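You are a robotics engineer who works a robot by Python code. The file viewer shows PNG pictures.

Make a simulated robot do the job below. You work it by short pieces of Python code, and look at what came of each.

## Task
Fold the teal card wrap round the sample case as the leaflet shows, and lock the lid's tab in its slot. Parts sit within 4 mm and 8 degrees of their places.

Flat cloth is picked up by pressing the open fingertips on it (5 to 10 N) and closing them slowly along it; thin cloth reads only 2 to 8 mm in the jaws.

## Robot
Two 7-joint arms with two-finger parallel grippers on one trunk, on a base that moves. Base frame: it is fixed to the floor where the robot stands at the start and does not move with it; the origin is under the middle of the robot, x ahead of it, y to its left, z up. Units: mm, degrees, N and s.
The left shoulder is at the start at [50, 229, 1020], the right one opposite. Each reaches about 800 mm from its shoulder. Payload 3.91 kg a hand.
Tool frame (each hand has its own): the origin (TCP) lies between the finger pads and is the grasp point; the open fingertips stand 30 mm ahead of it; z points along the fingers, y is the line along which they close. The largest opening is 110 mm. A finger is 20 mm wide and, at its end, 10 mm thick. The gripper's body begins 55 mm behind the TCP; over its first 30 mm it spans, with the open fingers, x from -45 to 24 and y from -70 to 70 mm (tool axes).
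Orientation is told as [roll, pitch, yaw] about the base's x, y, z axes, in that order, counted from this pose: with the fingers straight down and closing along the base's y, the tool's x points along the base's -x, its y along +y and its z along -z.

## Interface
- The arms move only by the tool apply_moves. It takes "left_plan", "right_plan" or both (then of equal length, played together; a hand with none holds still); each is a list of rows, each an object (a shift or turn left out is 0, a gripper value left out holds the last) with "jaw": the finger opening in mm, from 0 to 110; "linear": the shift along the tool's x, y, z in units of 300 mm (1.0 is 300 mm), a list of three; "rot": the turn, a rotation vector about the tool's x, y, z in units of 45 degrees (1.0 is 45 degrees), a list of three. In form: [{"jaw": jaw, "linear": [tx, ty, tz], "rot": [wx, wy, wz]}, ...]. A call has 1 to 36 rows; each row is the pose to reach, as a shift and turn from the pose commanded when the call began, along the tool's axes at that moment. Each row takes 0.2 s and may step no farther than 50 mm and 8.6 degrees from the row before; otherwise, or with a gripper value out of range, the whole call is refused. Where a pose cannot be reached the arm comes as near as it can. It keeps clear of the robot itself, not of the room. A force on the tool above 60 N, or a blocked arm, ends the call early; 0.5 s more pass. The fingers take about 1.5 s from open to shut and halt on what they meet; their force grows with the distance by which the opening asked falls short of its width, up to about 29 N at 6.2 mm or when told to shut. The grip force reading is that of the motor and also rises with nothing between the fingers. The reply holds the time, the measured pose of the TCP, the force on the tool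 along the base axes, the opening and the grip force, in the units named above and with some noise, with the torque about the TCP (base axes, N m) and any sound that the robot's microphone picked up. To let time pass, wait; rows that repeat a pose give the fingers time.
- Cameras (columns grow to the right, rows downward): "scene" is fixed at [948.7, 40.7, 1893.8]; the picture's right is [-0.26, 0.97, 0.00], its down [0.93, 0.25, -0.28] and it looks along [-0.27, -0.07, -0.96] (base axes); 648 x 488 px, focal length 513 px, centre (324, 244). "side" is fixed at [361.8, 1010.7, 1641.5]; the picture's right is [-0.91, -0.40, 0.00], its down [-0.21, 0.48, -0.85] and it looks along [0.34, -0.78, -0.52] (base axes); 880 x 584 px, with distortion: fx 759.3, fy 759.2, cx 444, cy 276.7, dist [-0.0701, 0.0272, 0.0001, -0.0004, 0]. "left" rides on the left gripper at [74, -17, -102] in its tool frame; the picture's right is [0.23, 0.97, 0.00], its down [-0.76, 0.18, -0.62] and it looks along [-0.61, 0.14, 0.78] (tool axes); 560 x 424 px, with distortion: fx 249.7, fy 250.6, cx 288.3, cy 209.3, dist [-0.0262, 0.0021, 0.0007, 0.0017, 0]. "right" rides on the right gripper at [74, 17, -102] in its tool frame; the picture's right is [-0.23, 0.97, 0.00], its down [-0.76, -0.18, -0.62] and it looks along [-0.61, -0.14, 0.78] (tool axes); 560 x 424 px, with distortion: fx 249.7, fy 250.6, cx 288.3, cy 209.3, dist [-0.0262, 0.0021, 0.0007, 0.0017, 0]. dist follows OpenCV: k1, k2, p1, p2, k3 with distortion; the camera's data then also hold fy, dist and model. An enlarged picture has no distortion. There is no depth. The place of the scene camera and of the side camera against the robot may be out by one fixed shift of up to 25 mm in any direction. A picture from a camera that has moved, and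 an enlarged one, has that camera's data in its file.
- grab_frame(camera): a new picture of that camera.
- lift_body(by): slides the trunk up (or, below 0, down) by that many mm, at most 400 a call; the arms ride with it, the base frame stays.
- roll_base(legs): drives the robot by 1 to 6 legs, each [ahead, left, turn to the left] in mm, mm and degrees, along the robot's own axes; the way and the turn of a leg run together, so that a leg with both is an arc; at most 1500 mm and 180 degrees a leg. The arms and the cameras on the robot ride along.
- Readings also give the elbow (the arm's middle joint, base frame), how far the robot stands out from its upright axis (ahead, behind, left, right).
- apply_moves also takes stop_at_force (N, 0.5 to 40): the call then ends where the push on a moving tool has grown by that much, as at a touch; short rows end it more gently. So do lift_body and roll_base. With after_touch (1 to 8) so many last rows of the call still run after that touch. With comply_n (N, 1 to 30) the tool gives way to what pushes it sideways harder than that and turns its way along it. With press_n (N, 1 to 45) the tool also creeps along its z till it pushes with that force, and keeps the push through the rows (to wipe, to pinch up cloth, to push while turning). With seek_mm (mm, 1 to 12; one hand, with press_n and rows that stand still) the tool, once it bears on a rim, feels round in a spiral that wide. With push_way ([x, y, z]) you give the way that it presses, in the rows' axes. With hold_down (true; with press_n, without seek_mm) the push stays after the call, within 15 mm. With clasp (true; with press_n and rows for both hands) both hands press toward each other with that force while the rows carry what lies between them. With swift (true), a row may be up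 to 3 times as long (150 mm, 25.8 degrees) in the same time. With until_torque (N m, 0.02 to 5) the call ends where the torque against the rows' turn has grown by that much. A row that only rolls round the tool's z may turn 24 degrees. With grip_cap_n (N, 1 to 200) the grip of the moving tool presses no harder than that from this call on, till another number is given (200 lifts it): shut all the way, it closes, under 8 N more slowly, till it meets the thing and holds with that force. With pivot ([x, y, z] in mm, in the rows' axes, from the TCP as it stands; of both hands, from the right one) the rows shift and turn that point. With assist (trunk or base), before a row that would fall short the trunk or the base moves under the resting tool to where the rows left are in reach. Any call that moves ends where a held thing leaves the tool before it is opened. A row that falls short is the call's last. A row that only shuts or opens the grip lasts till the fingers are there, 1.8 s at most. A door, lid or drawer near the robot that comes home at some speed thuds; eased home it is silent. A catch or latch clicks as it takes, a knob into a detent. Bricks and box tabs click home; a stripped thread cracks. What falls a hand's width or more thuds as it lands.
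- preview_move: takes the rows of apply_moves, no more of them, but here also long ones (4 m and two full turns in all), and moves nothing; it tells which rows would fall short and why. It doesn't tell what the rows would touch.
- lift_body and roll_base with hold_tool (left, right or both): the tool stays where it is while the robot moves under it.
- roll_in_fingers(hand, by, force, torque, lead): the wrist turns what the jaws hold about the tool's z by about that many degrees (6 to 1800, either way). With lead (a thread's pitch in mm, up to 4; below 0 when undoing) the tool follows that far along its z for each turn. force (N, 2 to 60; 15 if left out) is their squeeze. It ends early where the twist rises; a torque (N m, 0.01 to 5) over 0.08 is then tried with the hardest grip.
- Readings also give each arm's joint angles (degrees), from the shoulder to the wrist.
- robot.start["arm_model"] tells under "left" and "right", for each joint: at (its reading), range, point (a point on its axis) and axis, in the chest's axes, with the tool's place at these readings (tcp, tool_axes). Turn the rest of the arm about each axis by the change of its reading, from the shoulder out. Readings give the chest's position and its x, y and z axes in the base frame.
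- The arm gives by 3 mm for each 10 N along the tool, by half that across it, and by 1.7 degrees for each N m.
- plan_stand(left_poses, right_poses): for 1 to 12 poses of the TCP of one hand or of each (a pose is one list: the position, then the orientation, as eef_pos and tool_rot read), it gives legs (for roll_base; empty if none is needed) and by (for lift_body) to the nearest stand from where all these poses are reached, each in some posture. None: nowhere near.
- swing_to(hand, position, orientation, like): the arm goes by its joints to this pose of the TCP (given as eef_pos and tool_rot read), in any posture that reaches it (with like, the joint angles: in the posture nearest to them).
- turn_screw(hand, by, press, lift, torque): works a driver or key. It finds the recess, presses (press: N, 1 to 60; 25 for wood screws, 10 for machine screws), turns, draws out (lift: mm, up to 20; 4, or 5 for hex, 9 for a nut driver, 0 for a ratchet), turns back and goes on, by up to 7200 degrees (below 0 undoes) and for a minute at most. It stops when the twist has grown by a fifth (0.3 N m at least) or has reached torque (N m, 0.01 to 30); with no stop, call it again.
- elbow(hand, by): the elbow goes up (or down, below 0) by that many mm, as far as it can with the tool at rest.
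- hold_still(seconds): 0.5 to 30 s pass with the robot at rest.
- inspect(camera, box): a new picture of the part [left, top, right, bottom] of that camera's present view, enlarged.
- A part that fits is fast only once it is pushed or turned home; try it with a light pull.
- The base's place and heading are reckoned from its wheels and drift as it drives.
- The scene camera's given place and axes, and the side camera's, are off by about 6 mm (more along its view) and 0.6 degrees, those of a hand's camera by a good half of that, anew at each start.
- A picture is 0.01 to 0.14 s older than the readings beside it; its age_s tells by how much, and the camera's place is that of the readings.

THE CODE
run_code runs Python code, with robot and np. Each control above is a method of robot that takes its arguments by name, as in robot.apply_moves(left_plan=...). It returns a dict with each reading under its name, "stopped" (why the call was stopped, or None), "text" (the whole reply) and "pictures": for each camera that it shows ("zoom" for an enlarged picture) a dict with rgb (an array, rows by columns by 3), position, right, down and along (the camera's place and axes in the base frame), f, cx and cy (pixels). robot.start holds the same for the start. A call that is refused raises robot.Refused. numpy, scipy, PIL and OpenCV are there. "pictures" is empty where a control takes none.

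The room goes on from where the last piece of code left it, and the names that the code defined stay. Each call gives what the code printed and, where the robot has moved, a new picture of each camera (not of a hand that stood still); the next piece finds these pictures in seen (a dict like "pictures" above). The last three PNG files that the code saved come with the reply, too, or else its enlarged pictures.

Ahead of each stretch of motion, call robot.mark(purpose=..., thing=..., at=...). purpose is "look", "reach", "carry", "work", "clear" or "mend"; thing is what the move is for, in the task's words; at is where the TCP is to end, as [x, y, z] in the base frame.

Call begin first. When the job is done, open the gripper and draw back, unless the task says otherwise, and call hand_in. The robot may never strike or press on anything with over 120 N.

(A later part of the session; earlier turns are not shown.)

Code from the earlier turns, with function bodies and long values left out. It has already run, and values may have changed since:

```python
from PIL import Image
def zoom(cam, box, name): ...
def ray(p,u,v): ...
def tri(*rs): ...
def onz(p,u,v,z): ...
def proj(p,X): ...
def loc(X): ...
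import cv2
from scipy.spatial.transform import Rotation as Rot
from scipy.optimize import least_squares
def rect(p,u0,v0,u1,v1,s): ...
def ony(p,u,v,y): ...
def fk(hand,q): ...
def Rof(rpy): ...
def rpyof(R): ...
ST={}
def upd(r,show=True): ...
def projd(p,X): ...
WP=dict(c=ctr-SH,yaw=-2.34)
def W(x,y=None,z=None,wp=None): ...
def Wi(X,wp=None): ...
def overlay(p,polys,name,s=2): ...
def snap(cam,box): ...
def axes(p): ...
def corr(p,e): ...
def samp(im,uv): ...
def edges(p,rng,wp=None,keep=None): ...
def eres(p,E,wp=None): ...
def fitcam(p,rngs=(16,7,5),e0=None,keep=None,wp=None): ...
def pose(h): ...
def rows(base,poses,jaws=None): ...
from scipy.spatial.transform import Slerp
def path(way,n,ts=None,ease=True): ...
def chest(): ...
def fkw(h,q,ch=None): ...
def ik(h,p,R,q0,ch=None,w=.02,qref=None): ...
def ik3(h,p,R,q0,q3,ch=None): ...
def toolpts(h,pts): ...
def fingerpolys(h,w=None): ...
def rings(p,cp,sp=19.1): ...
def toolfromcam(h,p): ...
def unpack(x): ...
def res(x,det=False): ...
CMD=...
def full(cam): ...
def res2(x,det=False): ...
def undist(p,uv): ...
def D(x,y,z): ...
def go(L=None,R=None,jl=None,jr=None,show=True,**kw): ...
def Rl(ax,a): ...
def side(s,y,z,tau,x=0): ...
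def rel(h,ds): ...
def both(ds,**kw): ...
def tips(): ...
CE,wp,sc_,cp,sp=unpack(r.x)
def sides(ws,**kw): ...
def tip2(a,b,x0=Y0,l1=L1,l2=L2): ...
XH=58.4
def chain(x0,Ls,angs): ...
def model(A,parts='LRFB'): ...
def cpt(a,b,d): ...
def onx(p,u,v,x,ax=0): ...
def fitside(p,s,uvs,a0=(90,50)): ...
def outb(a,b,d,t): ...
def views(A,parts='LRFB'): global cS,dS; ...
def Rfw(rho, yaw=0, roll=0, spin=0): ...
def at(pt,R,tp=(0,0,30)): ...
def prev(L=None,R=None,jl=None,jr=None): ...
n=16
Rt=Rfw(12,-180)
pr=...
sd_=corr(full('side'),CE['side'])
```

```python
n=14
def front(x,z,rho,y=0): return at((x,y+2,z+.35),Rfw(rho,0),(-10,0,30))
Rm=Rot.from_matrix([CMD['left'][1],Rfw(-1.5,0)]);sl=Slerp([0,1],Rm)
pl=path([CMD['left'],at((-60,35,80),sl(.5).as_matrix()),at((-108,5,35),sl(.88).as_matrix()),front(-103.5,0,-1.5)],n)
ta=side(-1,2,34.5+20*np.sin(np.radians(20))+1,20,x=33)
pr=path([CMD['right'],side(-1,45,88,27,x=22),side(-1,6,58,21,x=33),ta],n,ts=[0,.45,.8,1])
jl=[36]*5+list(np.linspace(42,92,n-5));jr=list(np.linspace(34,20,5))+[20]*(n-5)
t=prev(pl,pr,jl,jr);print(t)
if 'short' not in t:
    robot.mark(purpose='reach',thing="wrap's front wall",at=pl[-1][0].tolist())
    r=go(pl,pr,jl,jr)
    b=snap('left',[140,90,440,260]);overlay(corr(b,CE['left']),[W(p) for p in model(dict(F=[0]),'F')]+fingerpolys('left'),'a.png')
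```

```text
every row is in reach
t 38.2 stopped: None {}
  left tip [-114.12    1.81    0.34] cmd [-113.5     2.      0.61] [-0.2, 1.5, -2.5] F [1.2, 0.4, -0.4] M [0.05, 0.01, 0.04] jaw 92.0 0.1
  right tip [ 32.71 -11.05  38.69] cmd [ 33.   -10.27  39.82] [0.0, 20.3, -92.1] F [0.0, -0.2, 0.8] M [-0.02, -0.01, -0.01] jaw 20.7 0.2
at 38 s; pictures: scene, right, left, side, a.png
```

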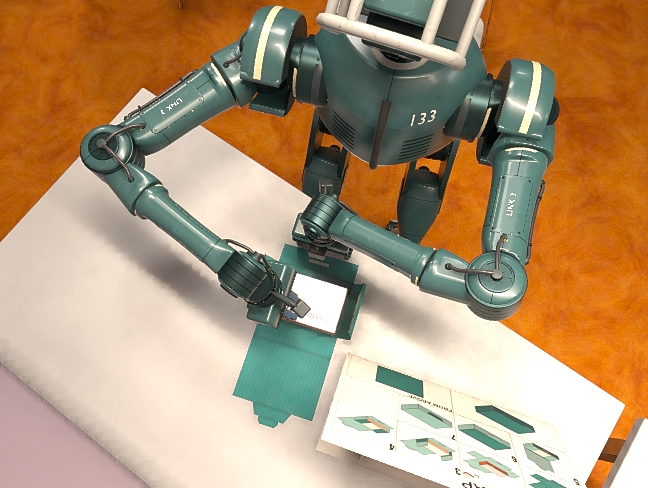

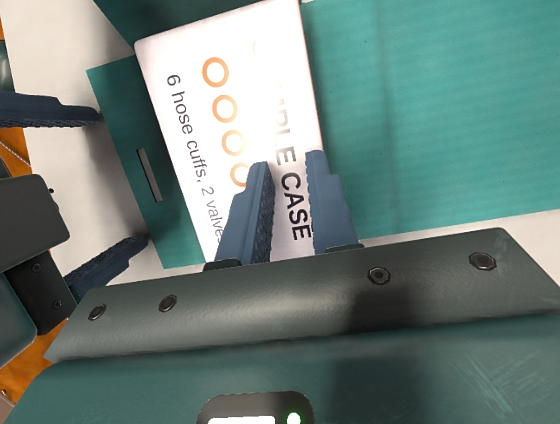

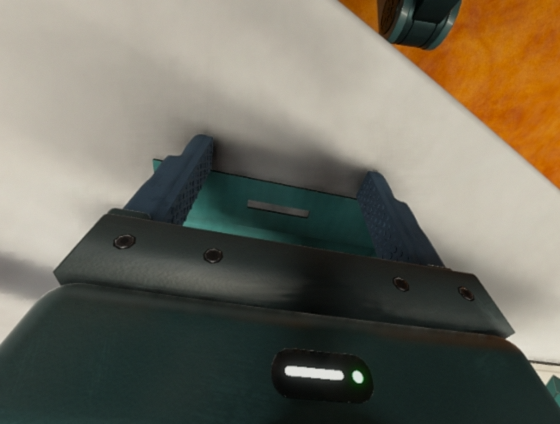

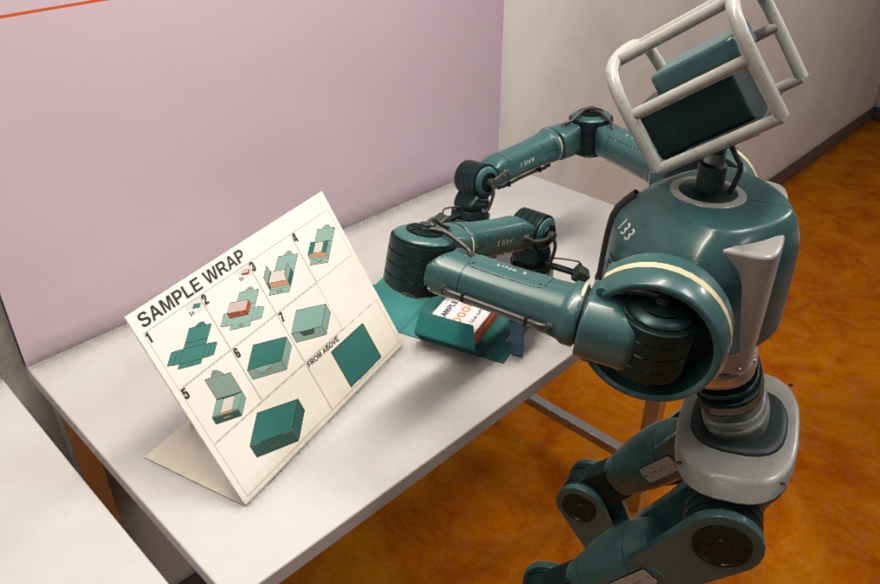

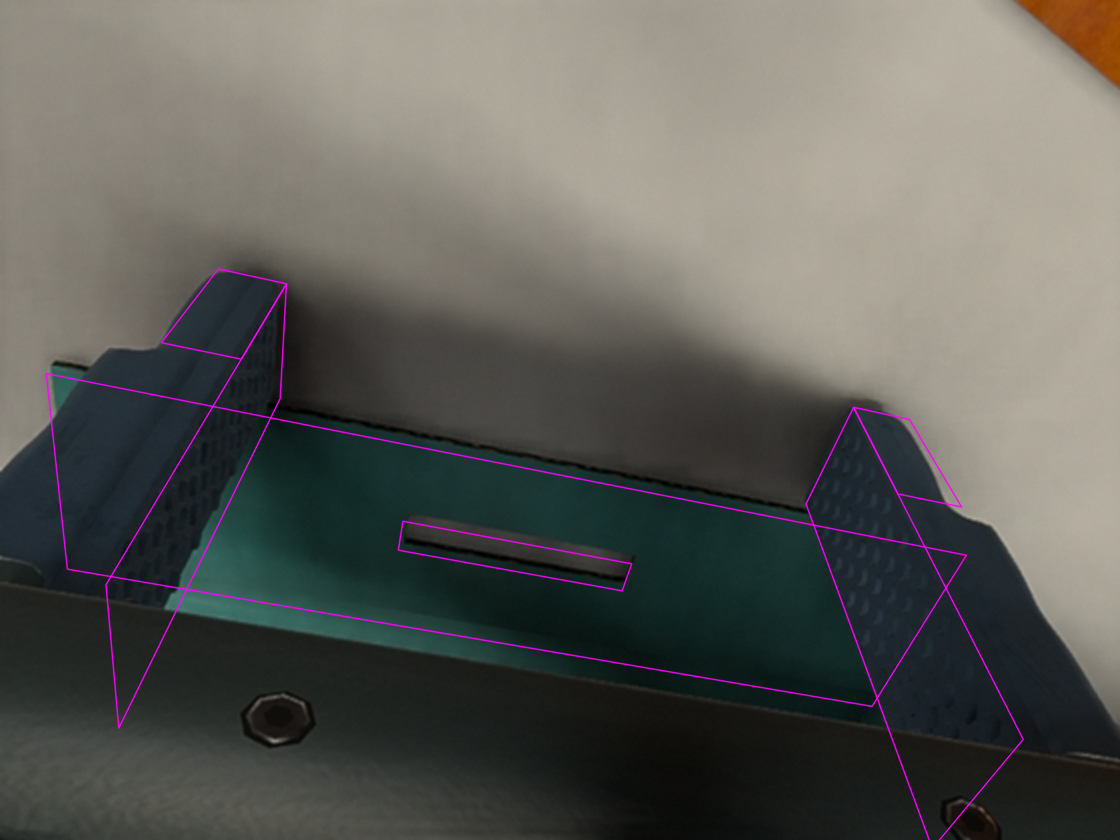

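```python
r=go(rel('left',[(-.3,0,-1),(-.3,0,-1.8),(-.3,0,-2.2)]),rel('right',[(0,0,-2),(0,0,-4),(0,0,-5.5)]))
def lview():
    b=snap('left',[170,110,410,240]);Image.fromarray(cv2.resize(np.uint8(255*(b['rgb']/255)**.6),None,fx=2,fy=2,interpolation=cv2.INTER_CUBIC)).save('a.png')
    d=snap('side',[475,310,545,370]);Image.fromarray(d['rgb']).save('b.png')
lview()
```

```text
t 39.0 stopped: None {}
  left tip [-114.81    1.58   -2.16] cmd [-113.8     2.     -1.59] [-0.2, 1.5, -2.3] F [0.1, -0.6, 0.6] M [0.01, 0.0, -0.02] jaw 92.0 0.1
  right tip [ 32.6  -11.01  38.55] cmd [ 33.   -10.27  34.32] [0.2, 20.6, -92.0] F [-1.4, -1.4, 12.1] M [-0.03, 0.1, -0.04] jaw 20.7 0.5
at 39 s; pictures: scene, side, a.png, b.png
```

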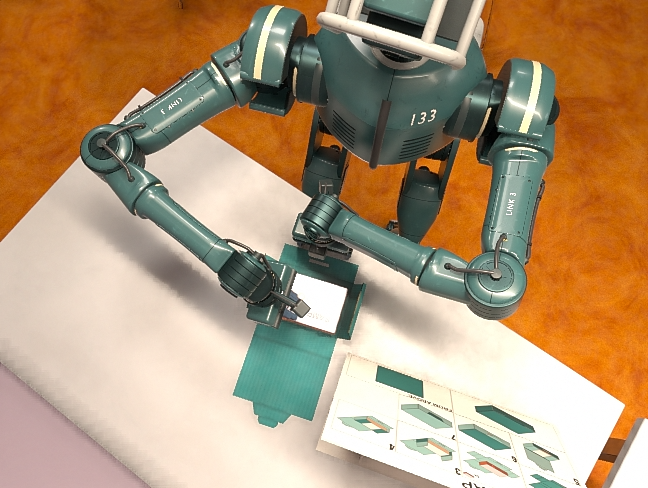

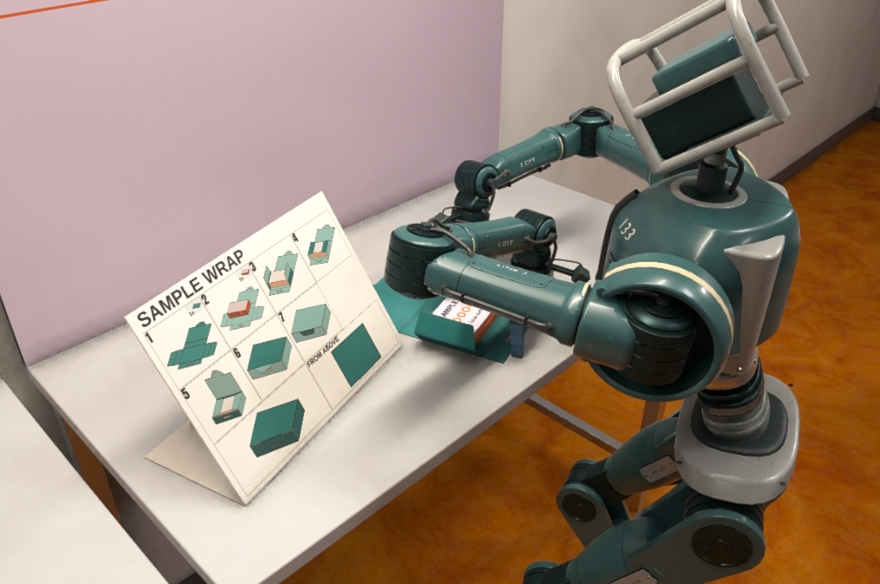

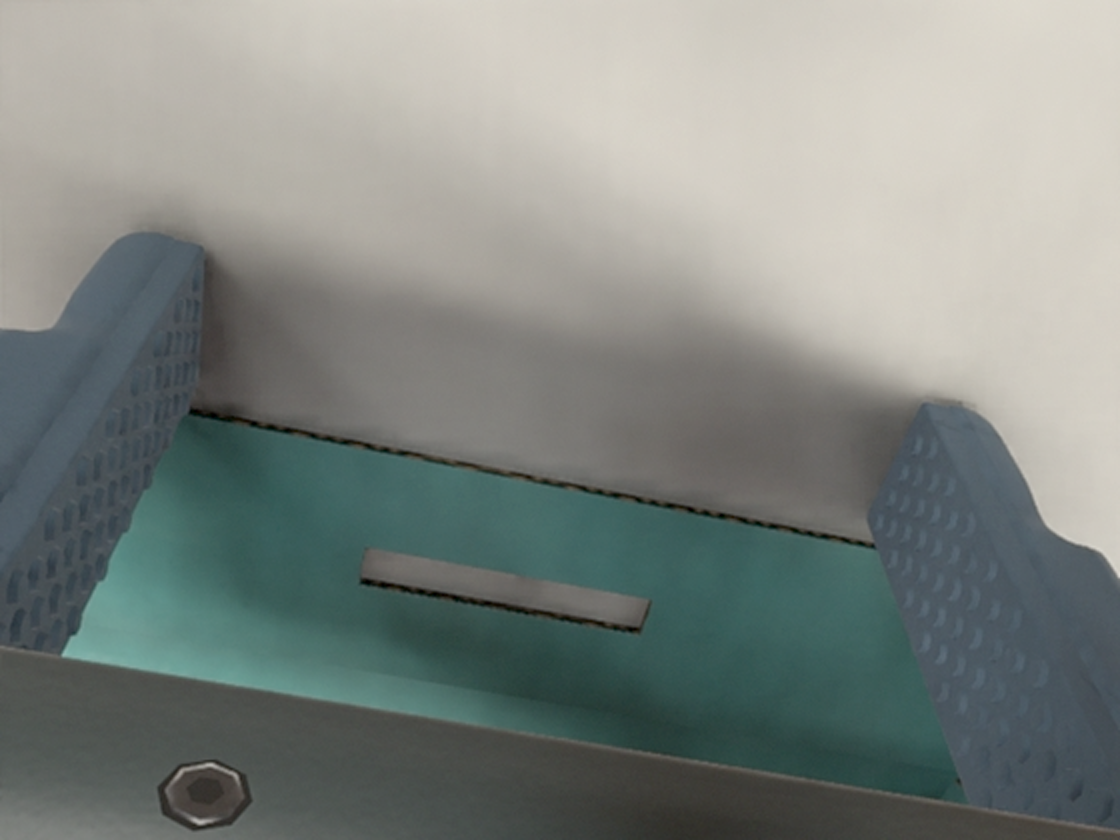

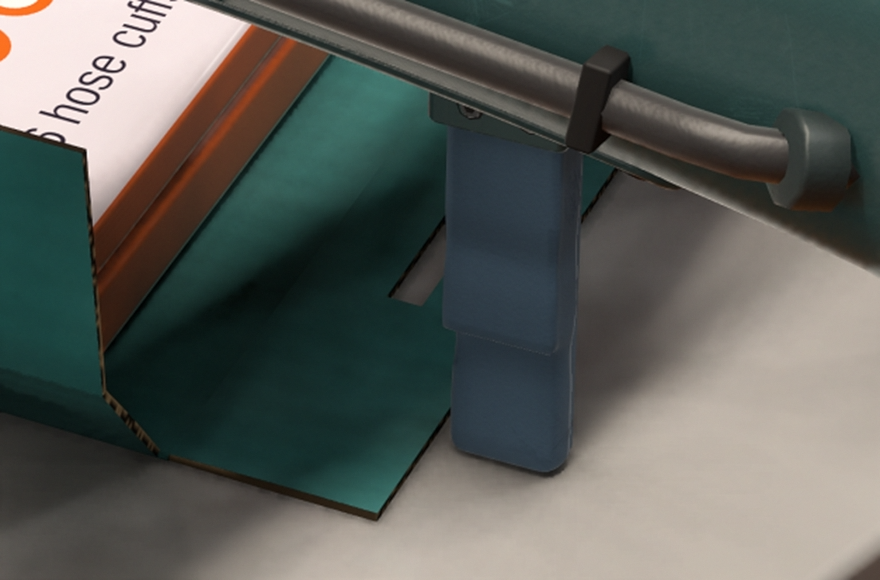

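```python
robot.mark(purpose='work',thing="wrap's front wall",at=front(-45,33,30)[0].tolist())
r=go(rel('left',[(2.5,0,0),(5,0,0),(7.3,0,0)]),rel('right',[(0,0,-1),(0,0,-2),(0,0,-2)]))
lview()
```

```text
t 39.9 stopped: None {}
  left tip [-111.38    0.93   -0.56] cmd [-106.5     2.     -1.59] [0.0, 1.7, -2.3] F [-3.5, 0.1, 0.3] M [-0.05, 0.13, 0.05] jaw 92.0 0.0
  right tip [ 32.62 -11.05  38.46] cmd [ 33.   -10.27  32.32] [0.1, 20.1, -91.9] F [-2.0, -1.4, 15.9] M [-0.06, 0.05, 0.04] jaw 20.7 0.3
at 40 s; pictures: scene, left, side, a.png, b.png
```

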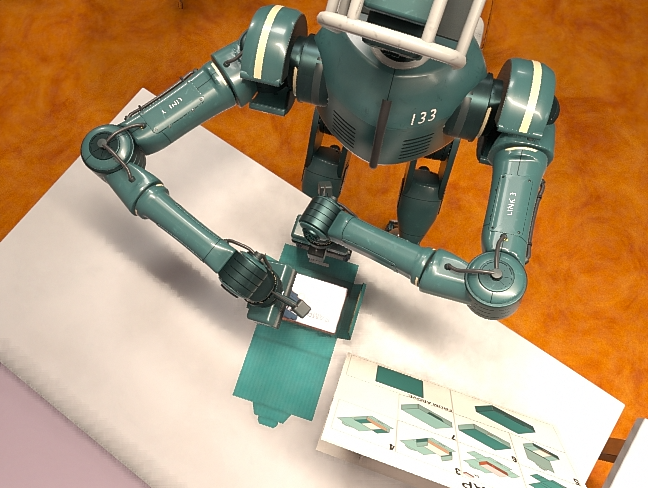

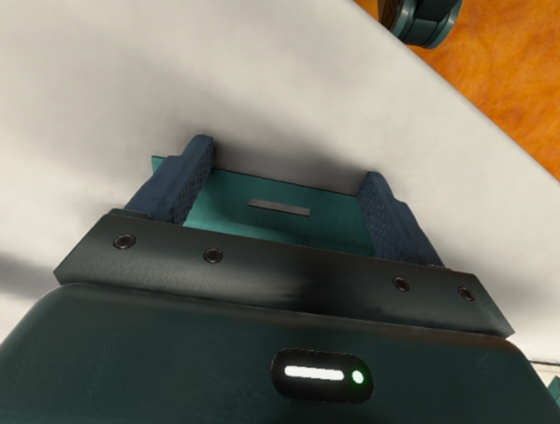

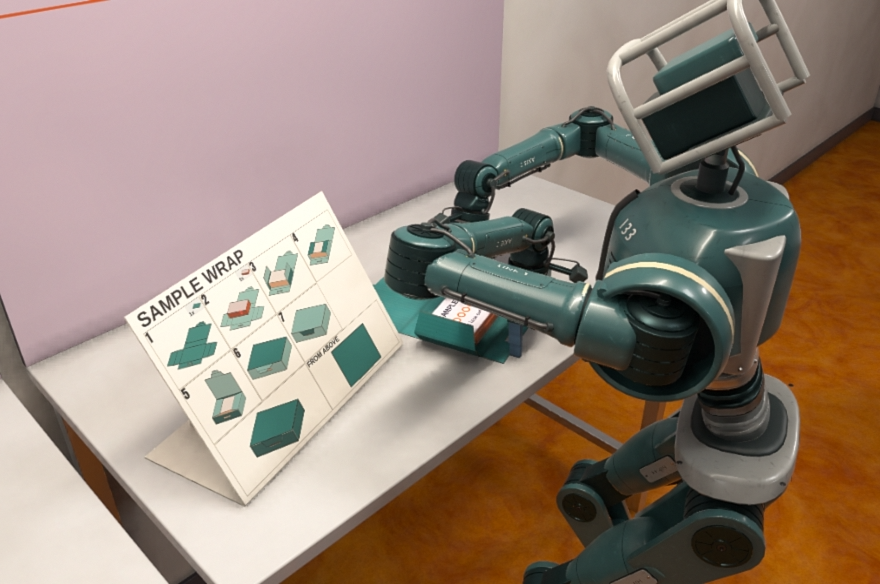

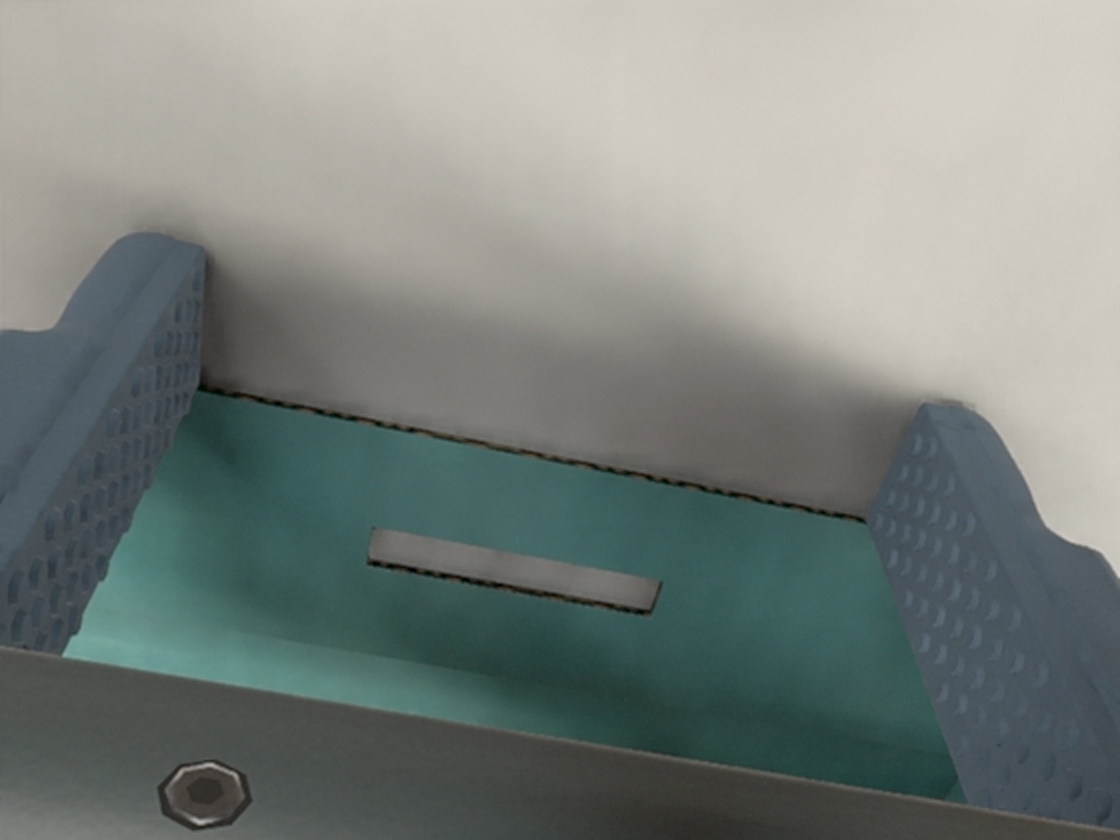

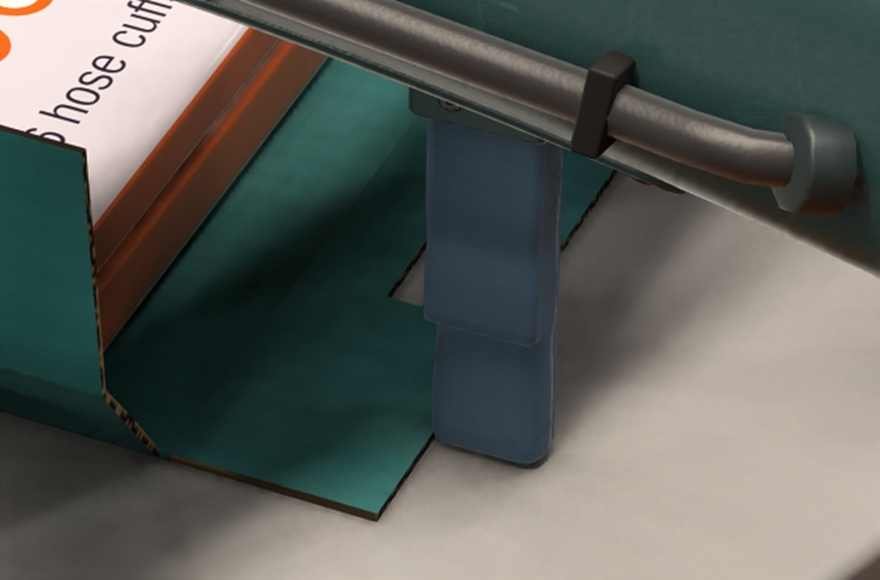

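```python
ds=[(3,0,-.4)]+[(41.2*(1-np.cos(np.radians(t)))+3.2,0,41.2*np.sin(np.radians(t))-.035*t) for t in(4,11,21,32,43,52)]
r=go(rel('left',ds))
lview()
```

```text
t 41.7 stopped: None {}
  left tip [-88.73   2.67  29.84] cmd [-87.46   2.    29.06] [0.0, 1.5, -2.3] F [0.0, -0.1, -0.1] M [-0.02, -0.01, 0.02] jaw 92.4 0.0
  right tip [ 33.14 -10.94  40.56] cmd [ 33.   -10.27  32.32] [0.3, 20.1, -92.0] F [1.2, -1.9, 15.9] M [0.0, 0.03, -0.01] jaw 20.7 0.0
at 42 s; pictures: scene, left, side, a.png, b.png
```

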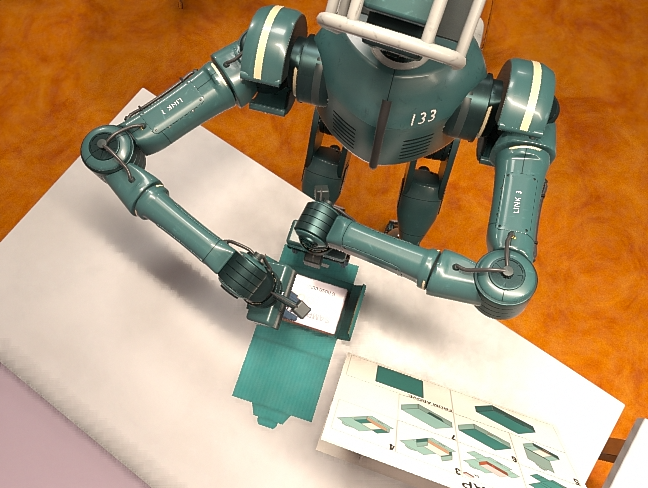

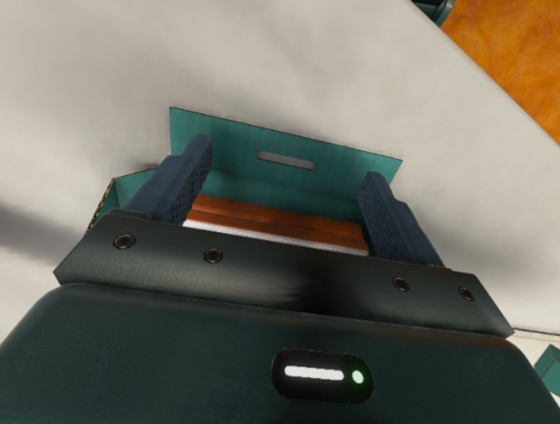

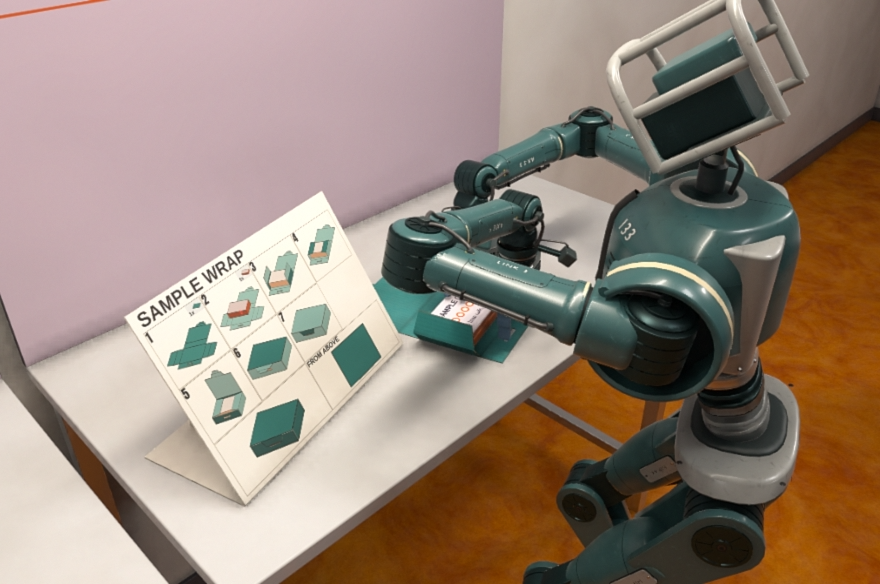

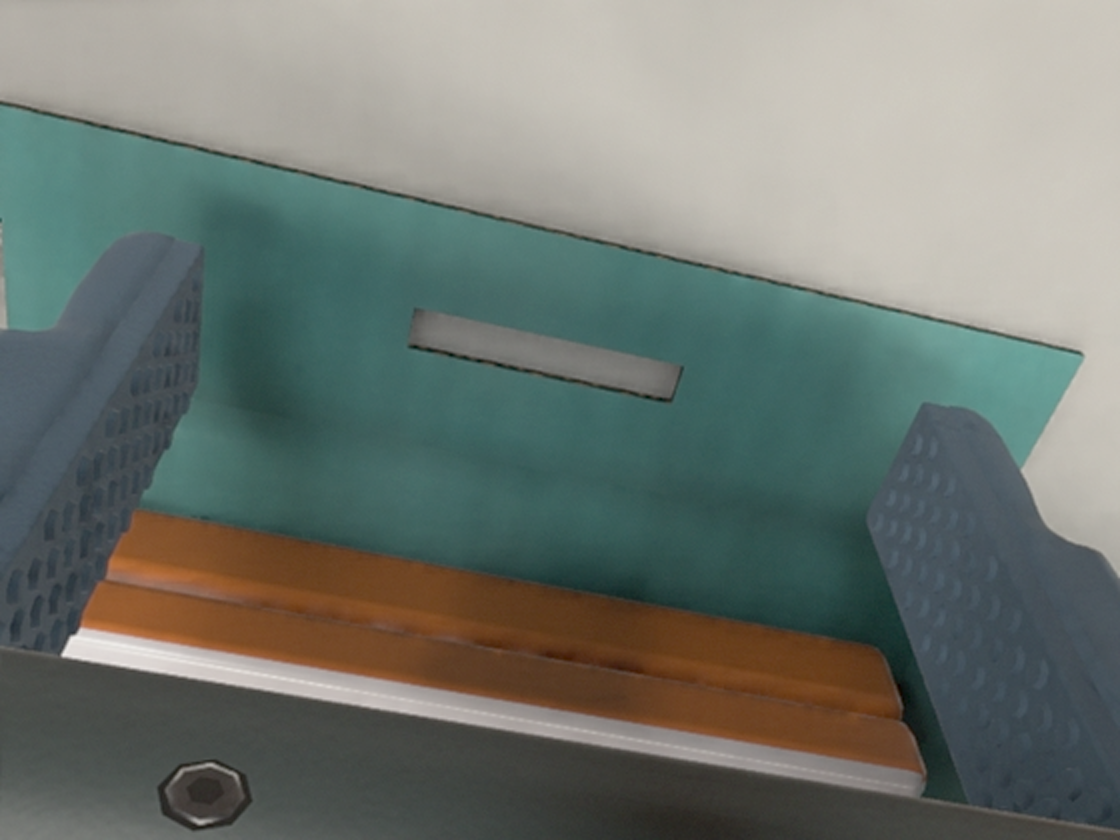

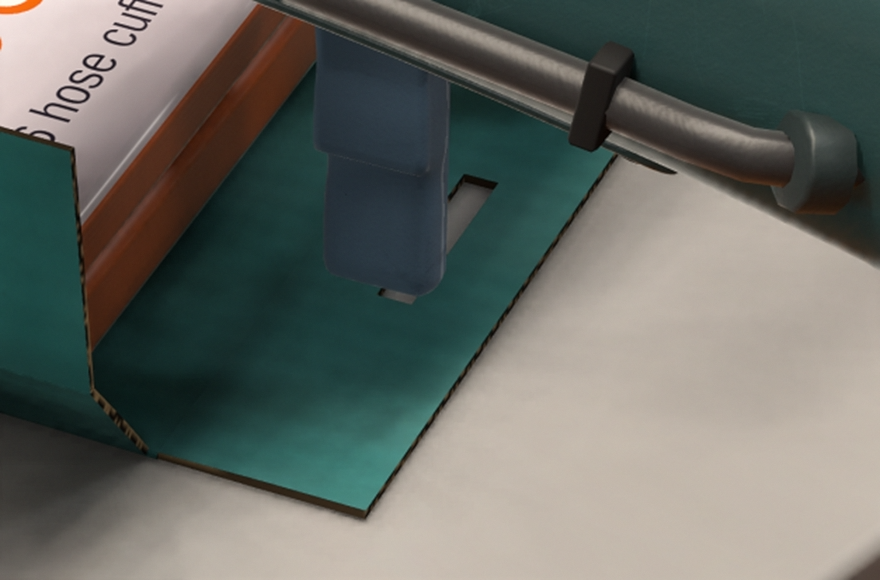

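```python
def fitwrap(keep,box=[200,230,420,440]):
    c=corr(snap('scene',box),CE['scene']);w=dict(WP)
    for g in(7,4):
        E=edges(c,g,w,keep)
        def mk(x): return dict(c=WP['c']+[x[0],x[1],0],yaw=WP['yaw']+x[2])
        r=least_squares(lambda x:eres(c,E,mk(x)),np.zeros(3),loss='soft_l1',f_scale=.4);w=mk(r.x)
    print('wrap shift',r.x,len(E),np.median(np.abs(r.fun)));return w
WP0=dict(WP)
w=fitwrap(lambda m:abs(m[0])>62);WP.update(w)
A=dict(L=[52,47],R=[54.5,45.5],F=[0],B=[0,0,0,0]);views(A)
```

```text
wrap shift [ 1.41  0.78 -0.1 ] 133 0.1029836490507898
at 42 s; pictures: b.png, c.png
```

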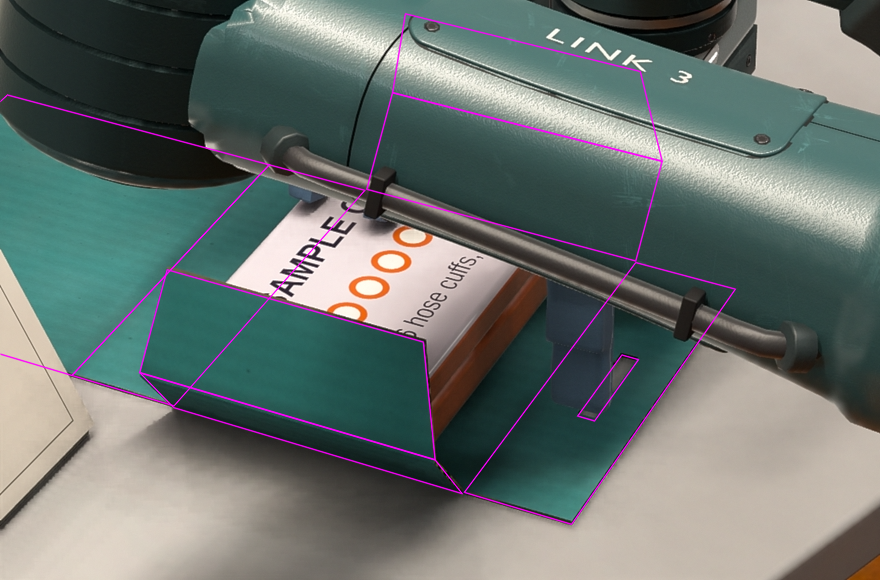

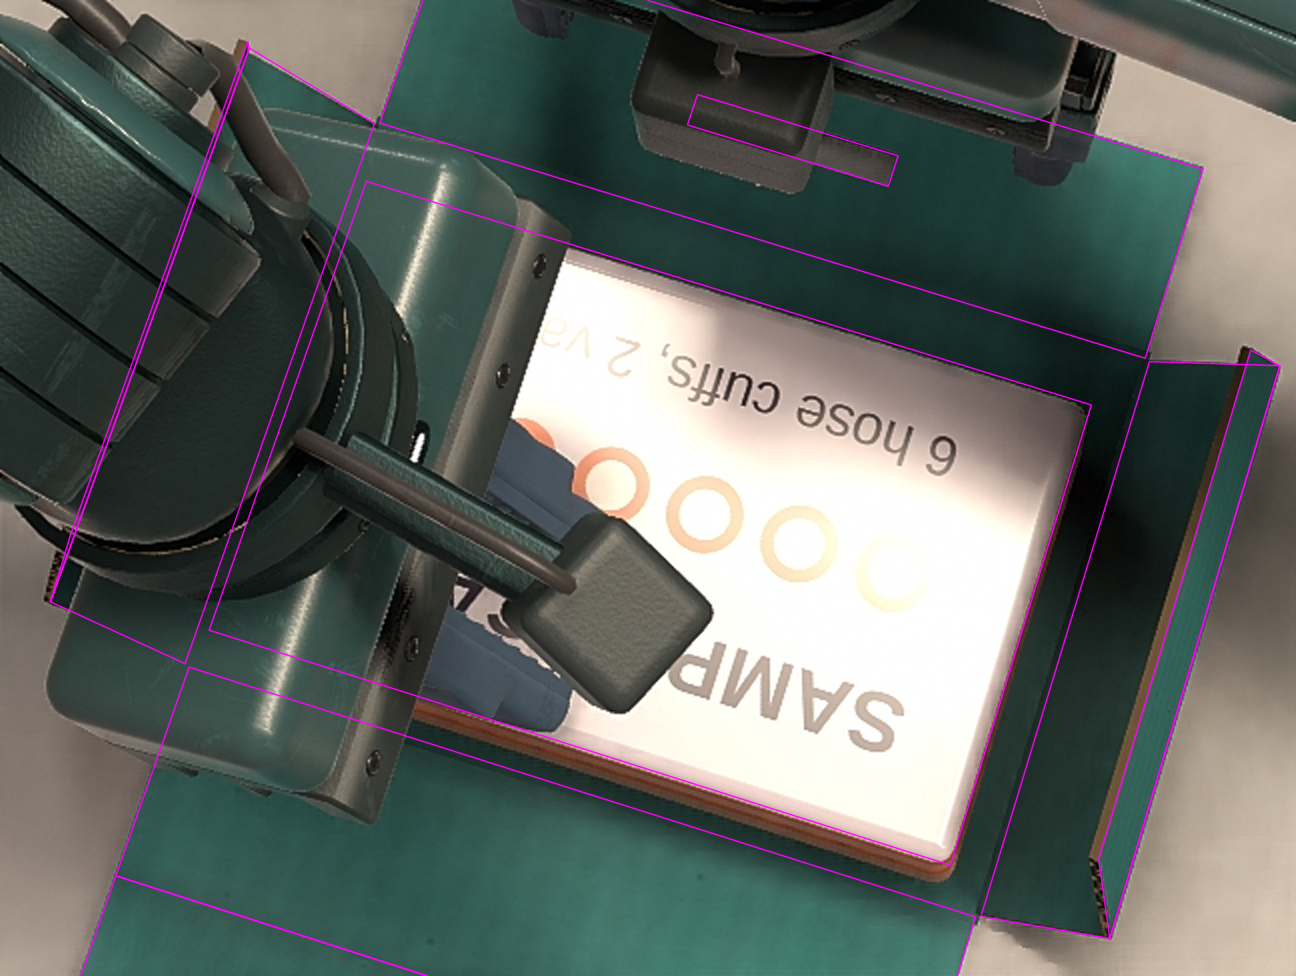

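```python
robot.mark(purpose='mend',thing="wrap's front wall",at=front(-92,-2.8,-.7)[0].tolist())
pl=[front(*w) for w in[(-88,24,-1.2),(-99,12,-.9),(-102,2,-.7),(-101.5,-2.6,-.7),(-98.5,-3,-.7),(-95,-3.1,-.7),(-91.5,-3.2,-.7)]]
pr=rel('right',[(-.5,0,-2),(-1,-.5,-4),(-1.5,-1,-6),(-1.5,-1,-6),(-1.5,-1,-6),(-2,-1,-6),(-2.5,-1,-6)])
r=go(pl,pr);lview()
```

```text
t 43.3 stopped: None {}
  left tip [-110.79    0.87   -1.36] cmd [-101.5     2.     -2.73] [0.0, 1.3, -2.4] F [-12.8, 1.6, 2.9] M [-0.06, 0.37, 0.08] jaw 91.8 0.1
  right tip [ 32.24 -11.37  39.49] cmd [ 29.14 -12.06  26.32] [0.8, 20.8, -92.0] F [5.5, 0.4, 24.6] M [0.11, 0.06, 0.01] jaw 19.9 0.0
at 43 s; pictures: scene, left, side, a.png, b.png
```

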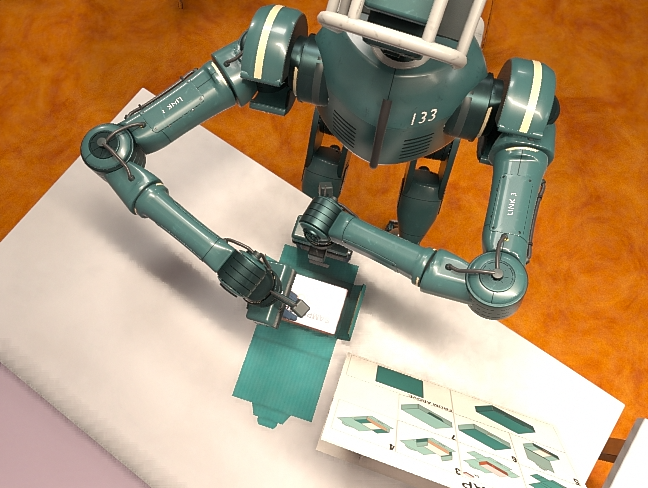

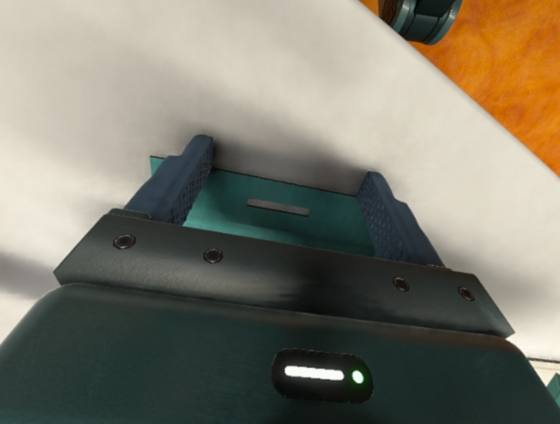

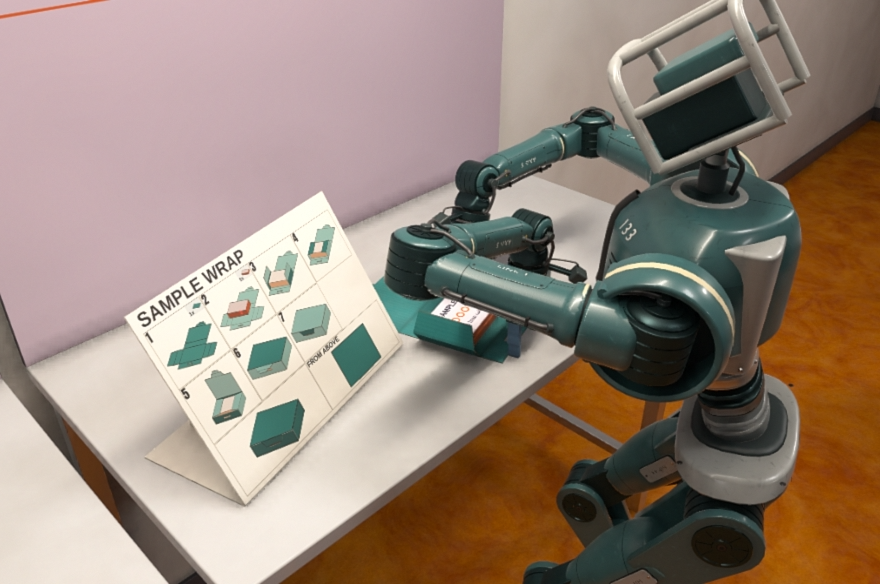

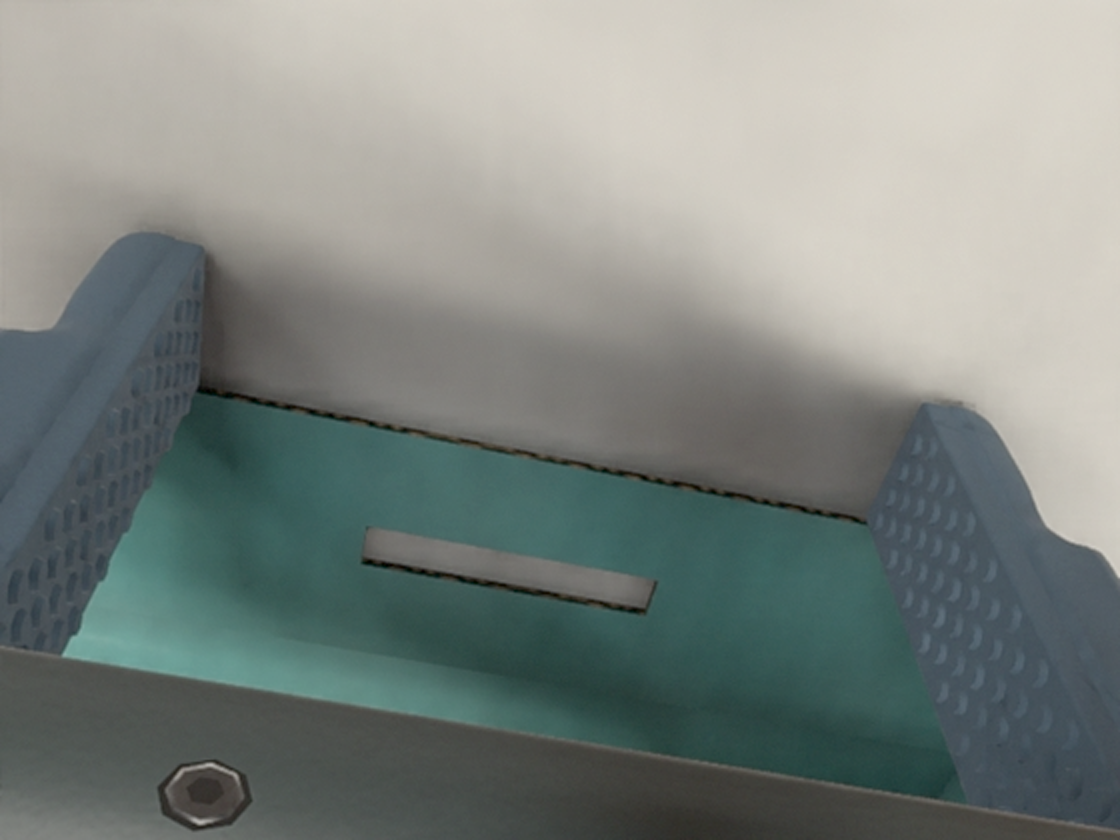

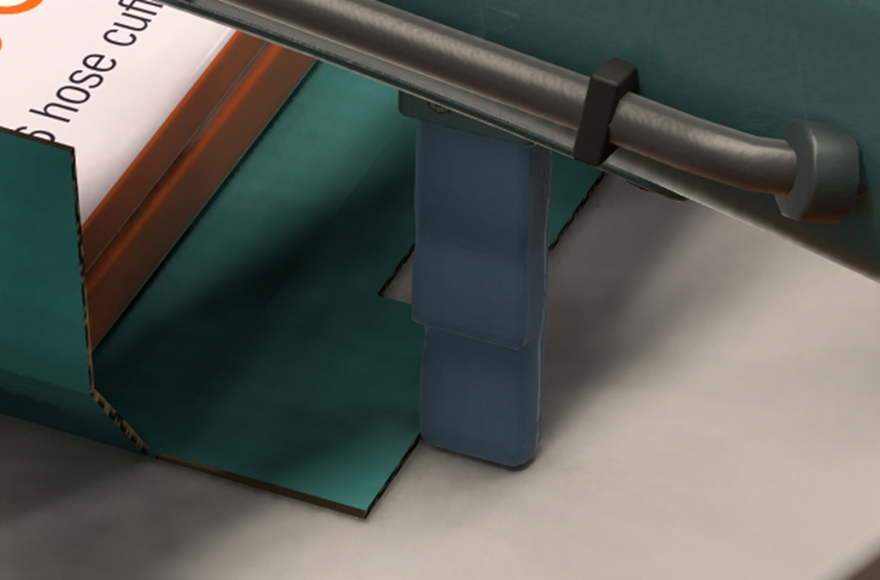

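```python
robot.mark(purpose='work',thing="wrap's front wall",at=front(-45,33,30)[0].tolist())
def farc(t,px,pz,rho): 
    a=np.radians(t);return front(-XH-41.2*np.cos(a)-.8*np.sin(a)+px,-.8+41.2*np.sin(a)-.8*np.cos(a)+pz,rho)
r=go([farc(t,8,-.5-.03*t,-.7) for t in(2,6,12,18,25)]);lview()
```

```text
t 45.5 stopped: None {}
  left tip [-99.08   1.31  13.33] cmd [-98.08   2.    15.11] [0.1, 0.5, -2.4] F [-0.1, -0.8, 0.3] M [0.0, 0.0, 0.01] jaw 92.3 0.0
  right tip [ 32.33 -11.47  39.39] cmd [ 29.14 -12.06  26.32] [0.7, 20.8, -92.2] F [3.2, -0.2, 24.6] M [0.01, 0.12, -0.03] jaw 19.8 0.0
at 45 s; pictures: scene, left, side, a.png, b.png
```

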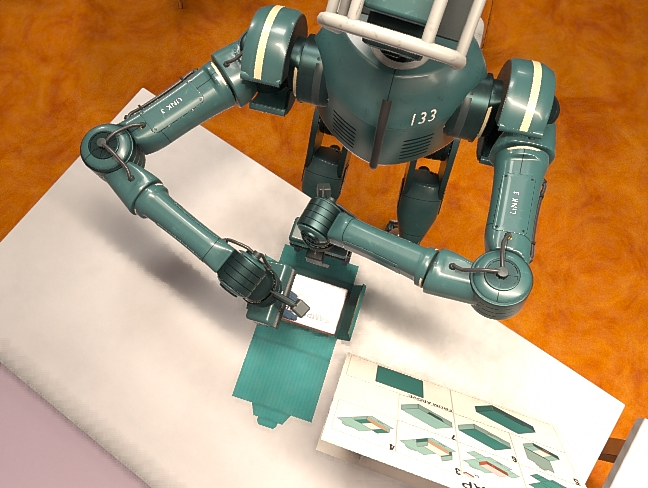

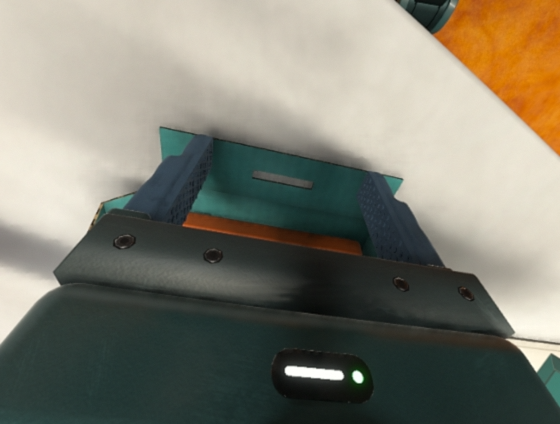

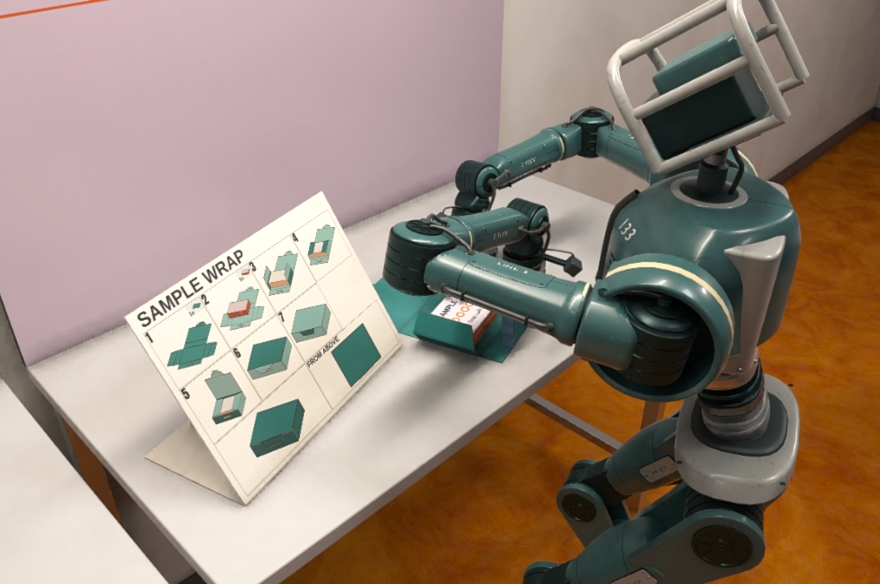

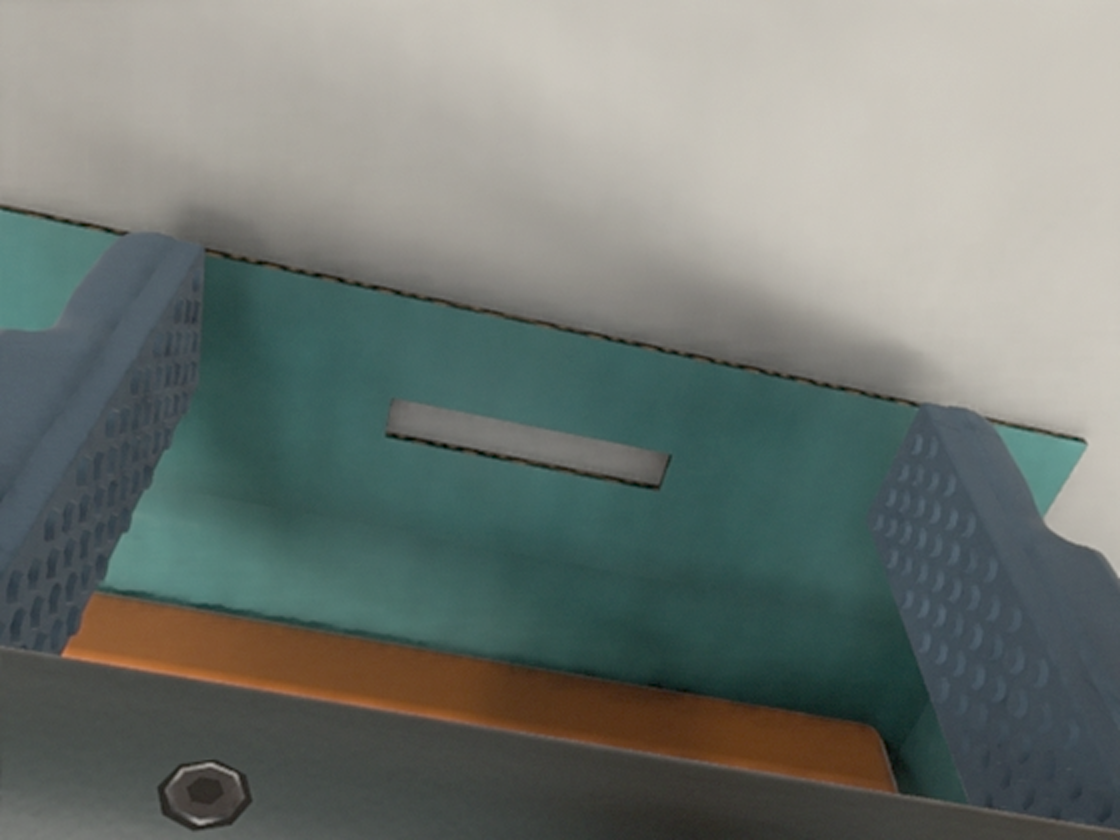

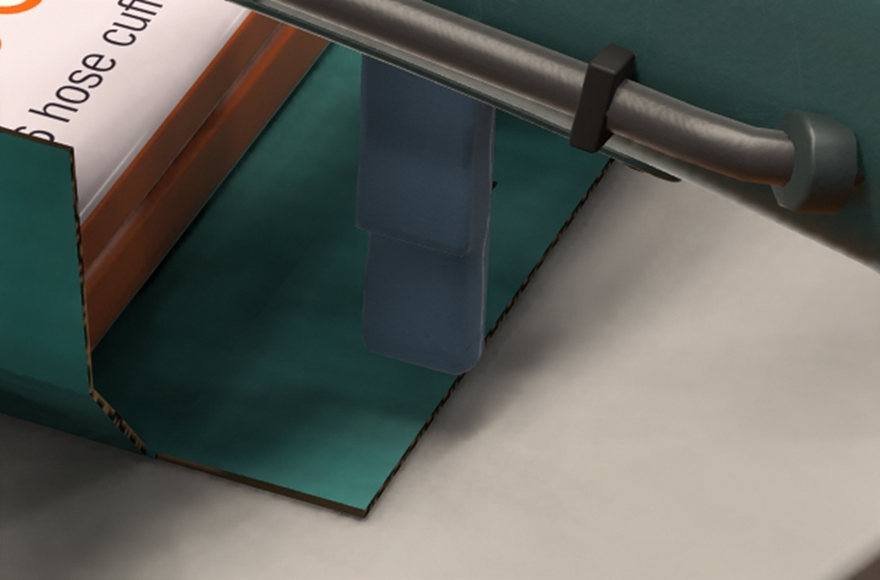

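```python
robot.mark(purpose='mend',thing="wrap's front wall",at=front(-90,-3,-.5)[0].tolist())
pl=[front(*w) for w in[(-98,9,-.5),(-102,2,-.3),(-101.5,-2.8,-.3),(-98,-3.5,-.3),(-94,-3.8,-.3),(-90,-3.8,0)]]
pr=rel('right',[(0,0,-1.5),(0,0,-3),(0,0,-4.5),(0,0,-4.5),(-.5,0,-4.5),(-1,0,-4.5)])
r=go(pl,pr);lview();Image.open('b.png').save('c.png')
r=go([farc(t,9.6,-.5,0) for t in(0,2,4.5)]);lview()
```

```text
t 47.0 stopped: None {}
  left tip [-110.64    0.97   -1.36] cmd [-100.      2.     -3.45] [0.0, 1.0, -2.6] F [-15.3, 3.4, 9.7] M [-0.01, 0.39, 0.2] jaw 92.1 0.0
  right tip [ 32.1  -11.43  39.41] cmd [ 28.14 -12.06  21.82] [1.1, 20.9, -92.0] F [7.0, -0.5, 32.5] M [0.04, 0.12, 0.02] jaw 19.1 0.1
t 47.8 stopped: None {}
  left tip [-110.31    1.24    0.84] cmd [-99.94   2.     1.48] [-0.1, 1.3, -2.6] F [-16.7, -0.7, 0.8] M [0.03, 0.48, 0.2] jaw 92.1 0.1
  right tip [ 32.1  -11.53  39.41] cmd [ 28.14 -12.06  21.82] [0.9, 20.9, -92.0] F [6.6, 0.3, 30.5] M [0.06, 0.15, 0.01] jaw 19.5 0.1
at 48 s; pictures: scene, left, side, c.png, a.png, b.png
```

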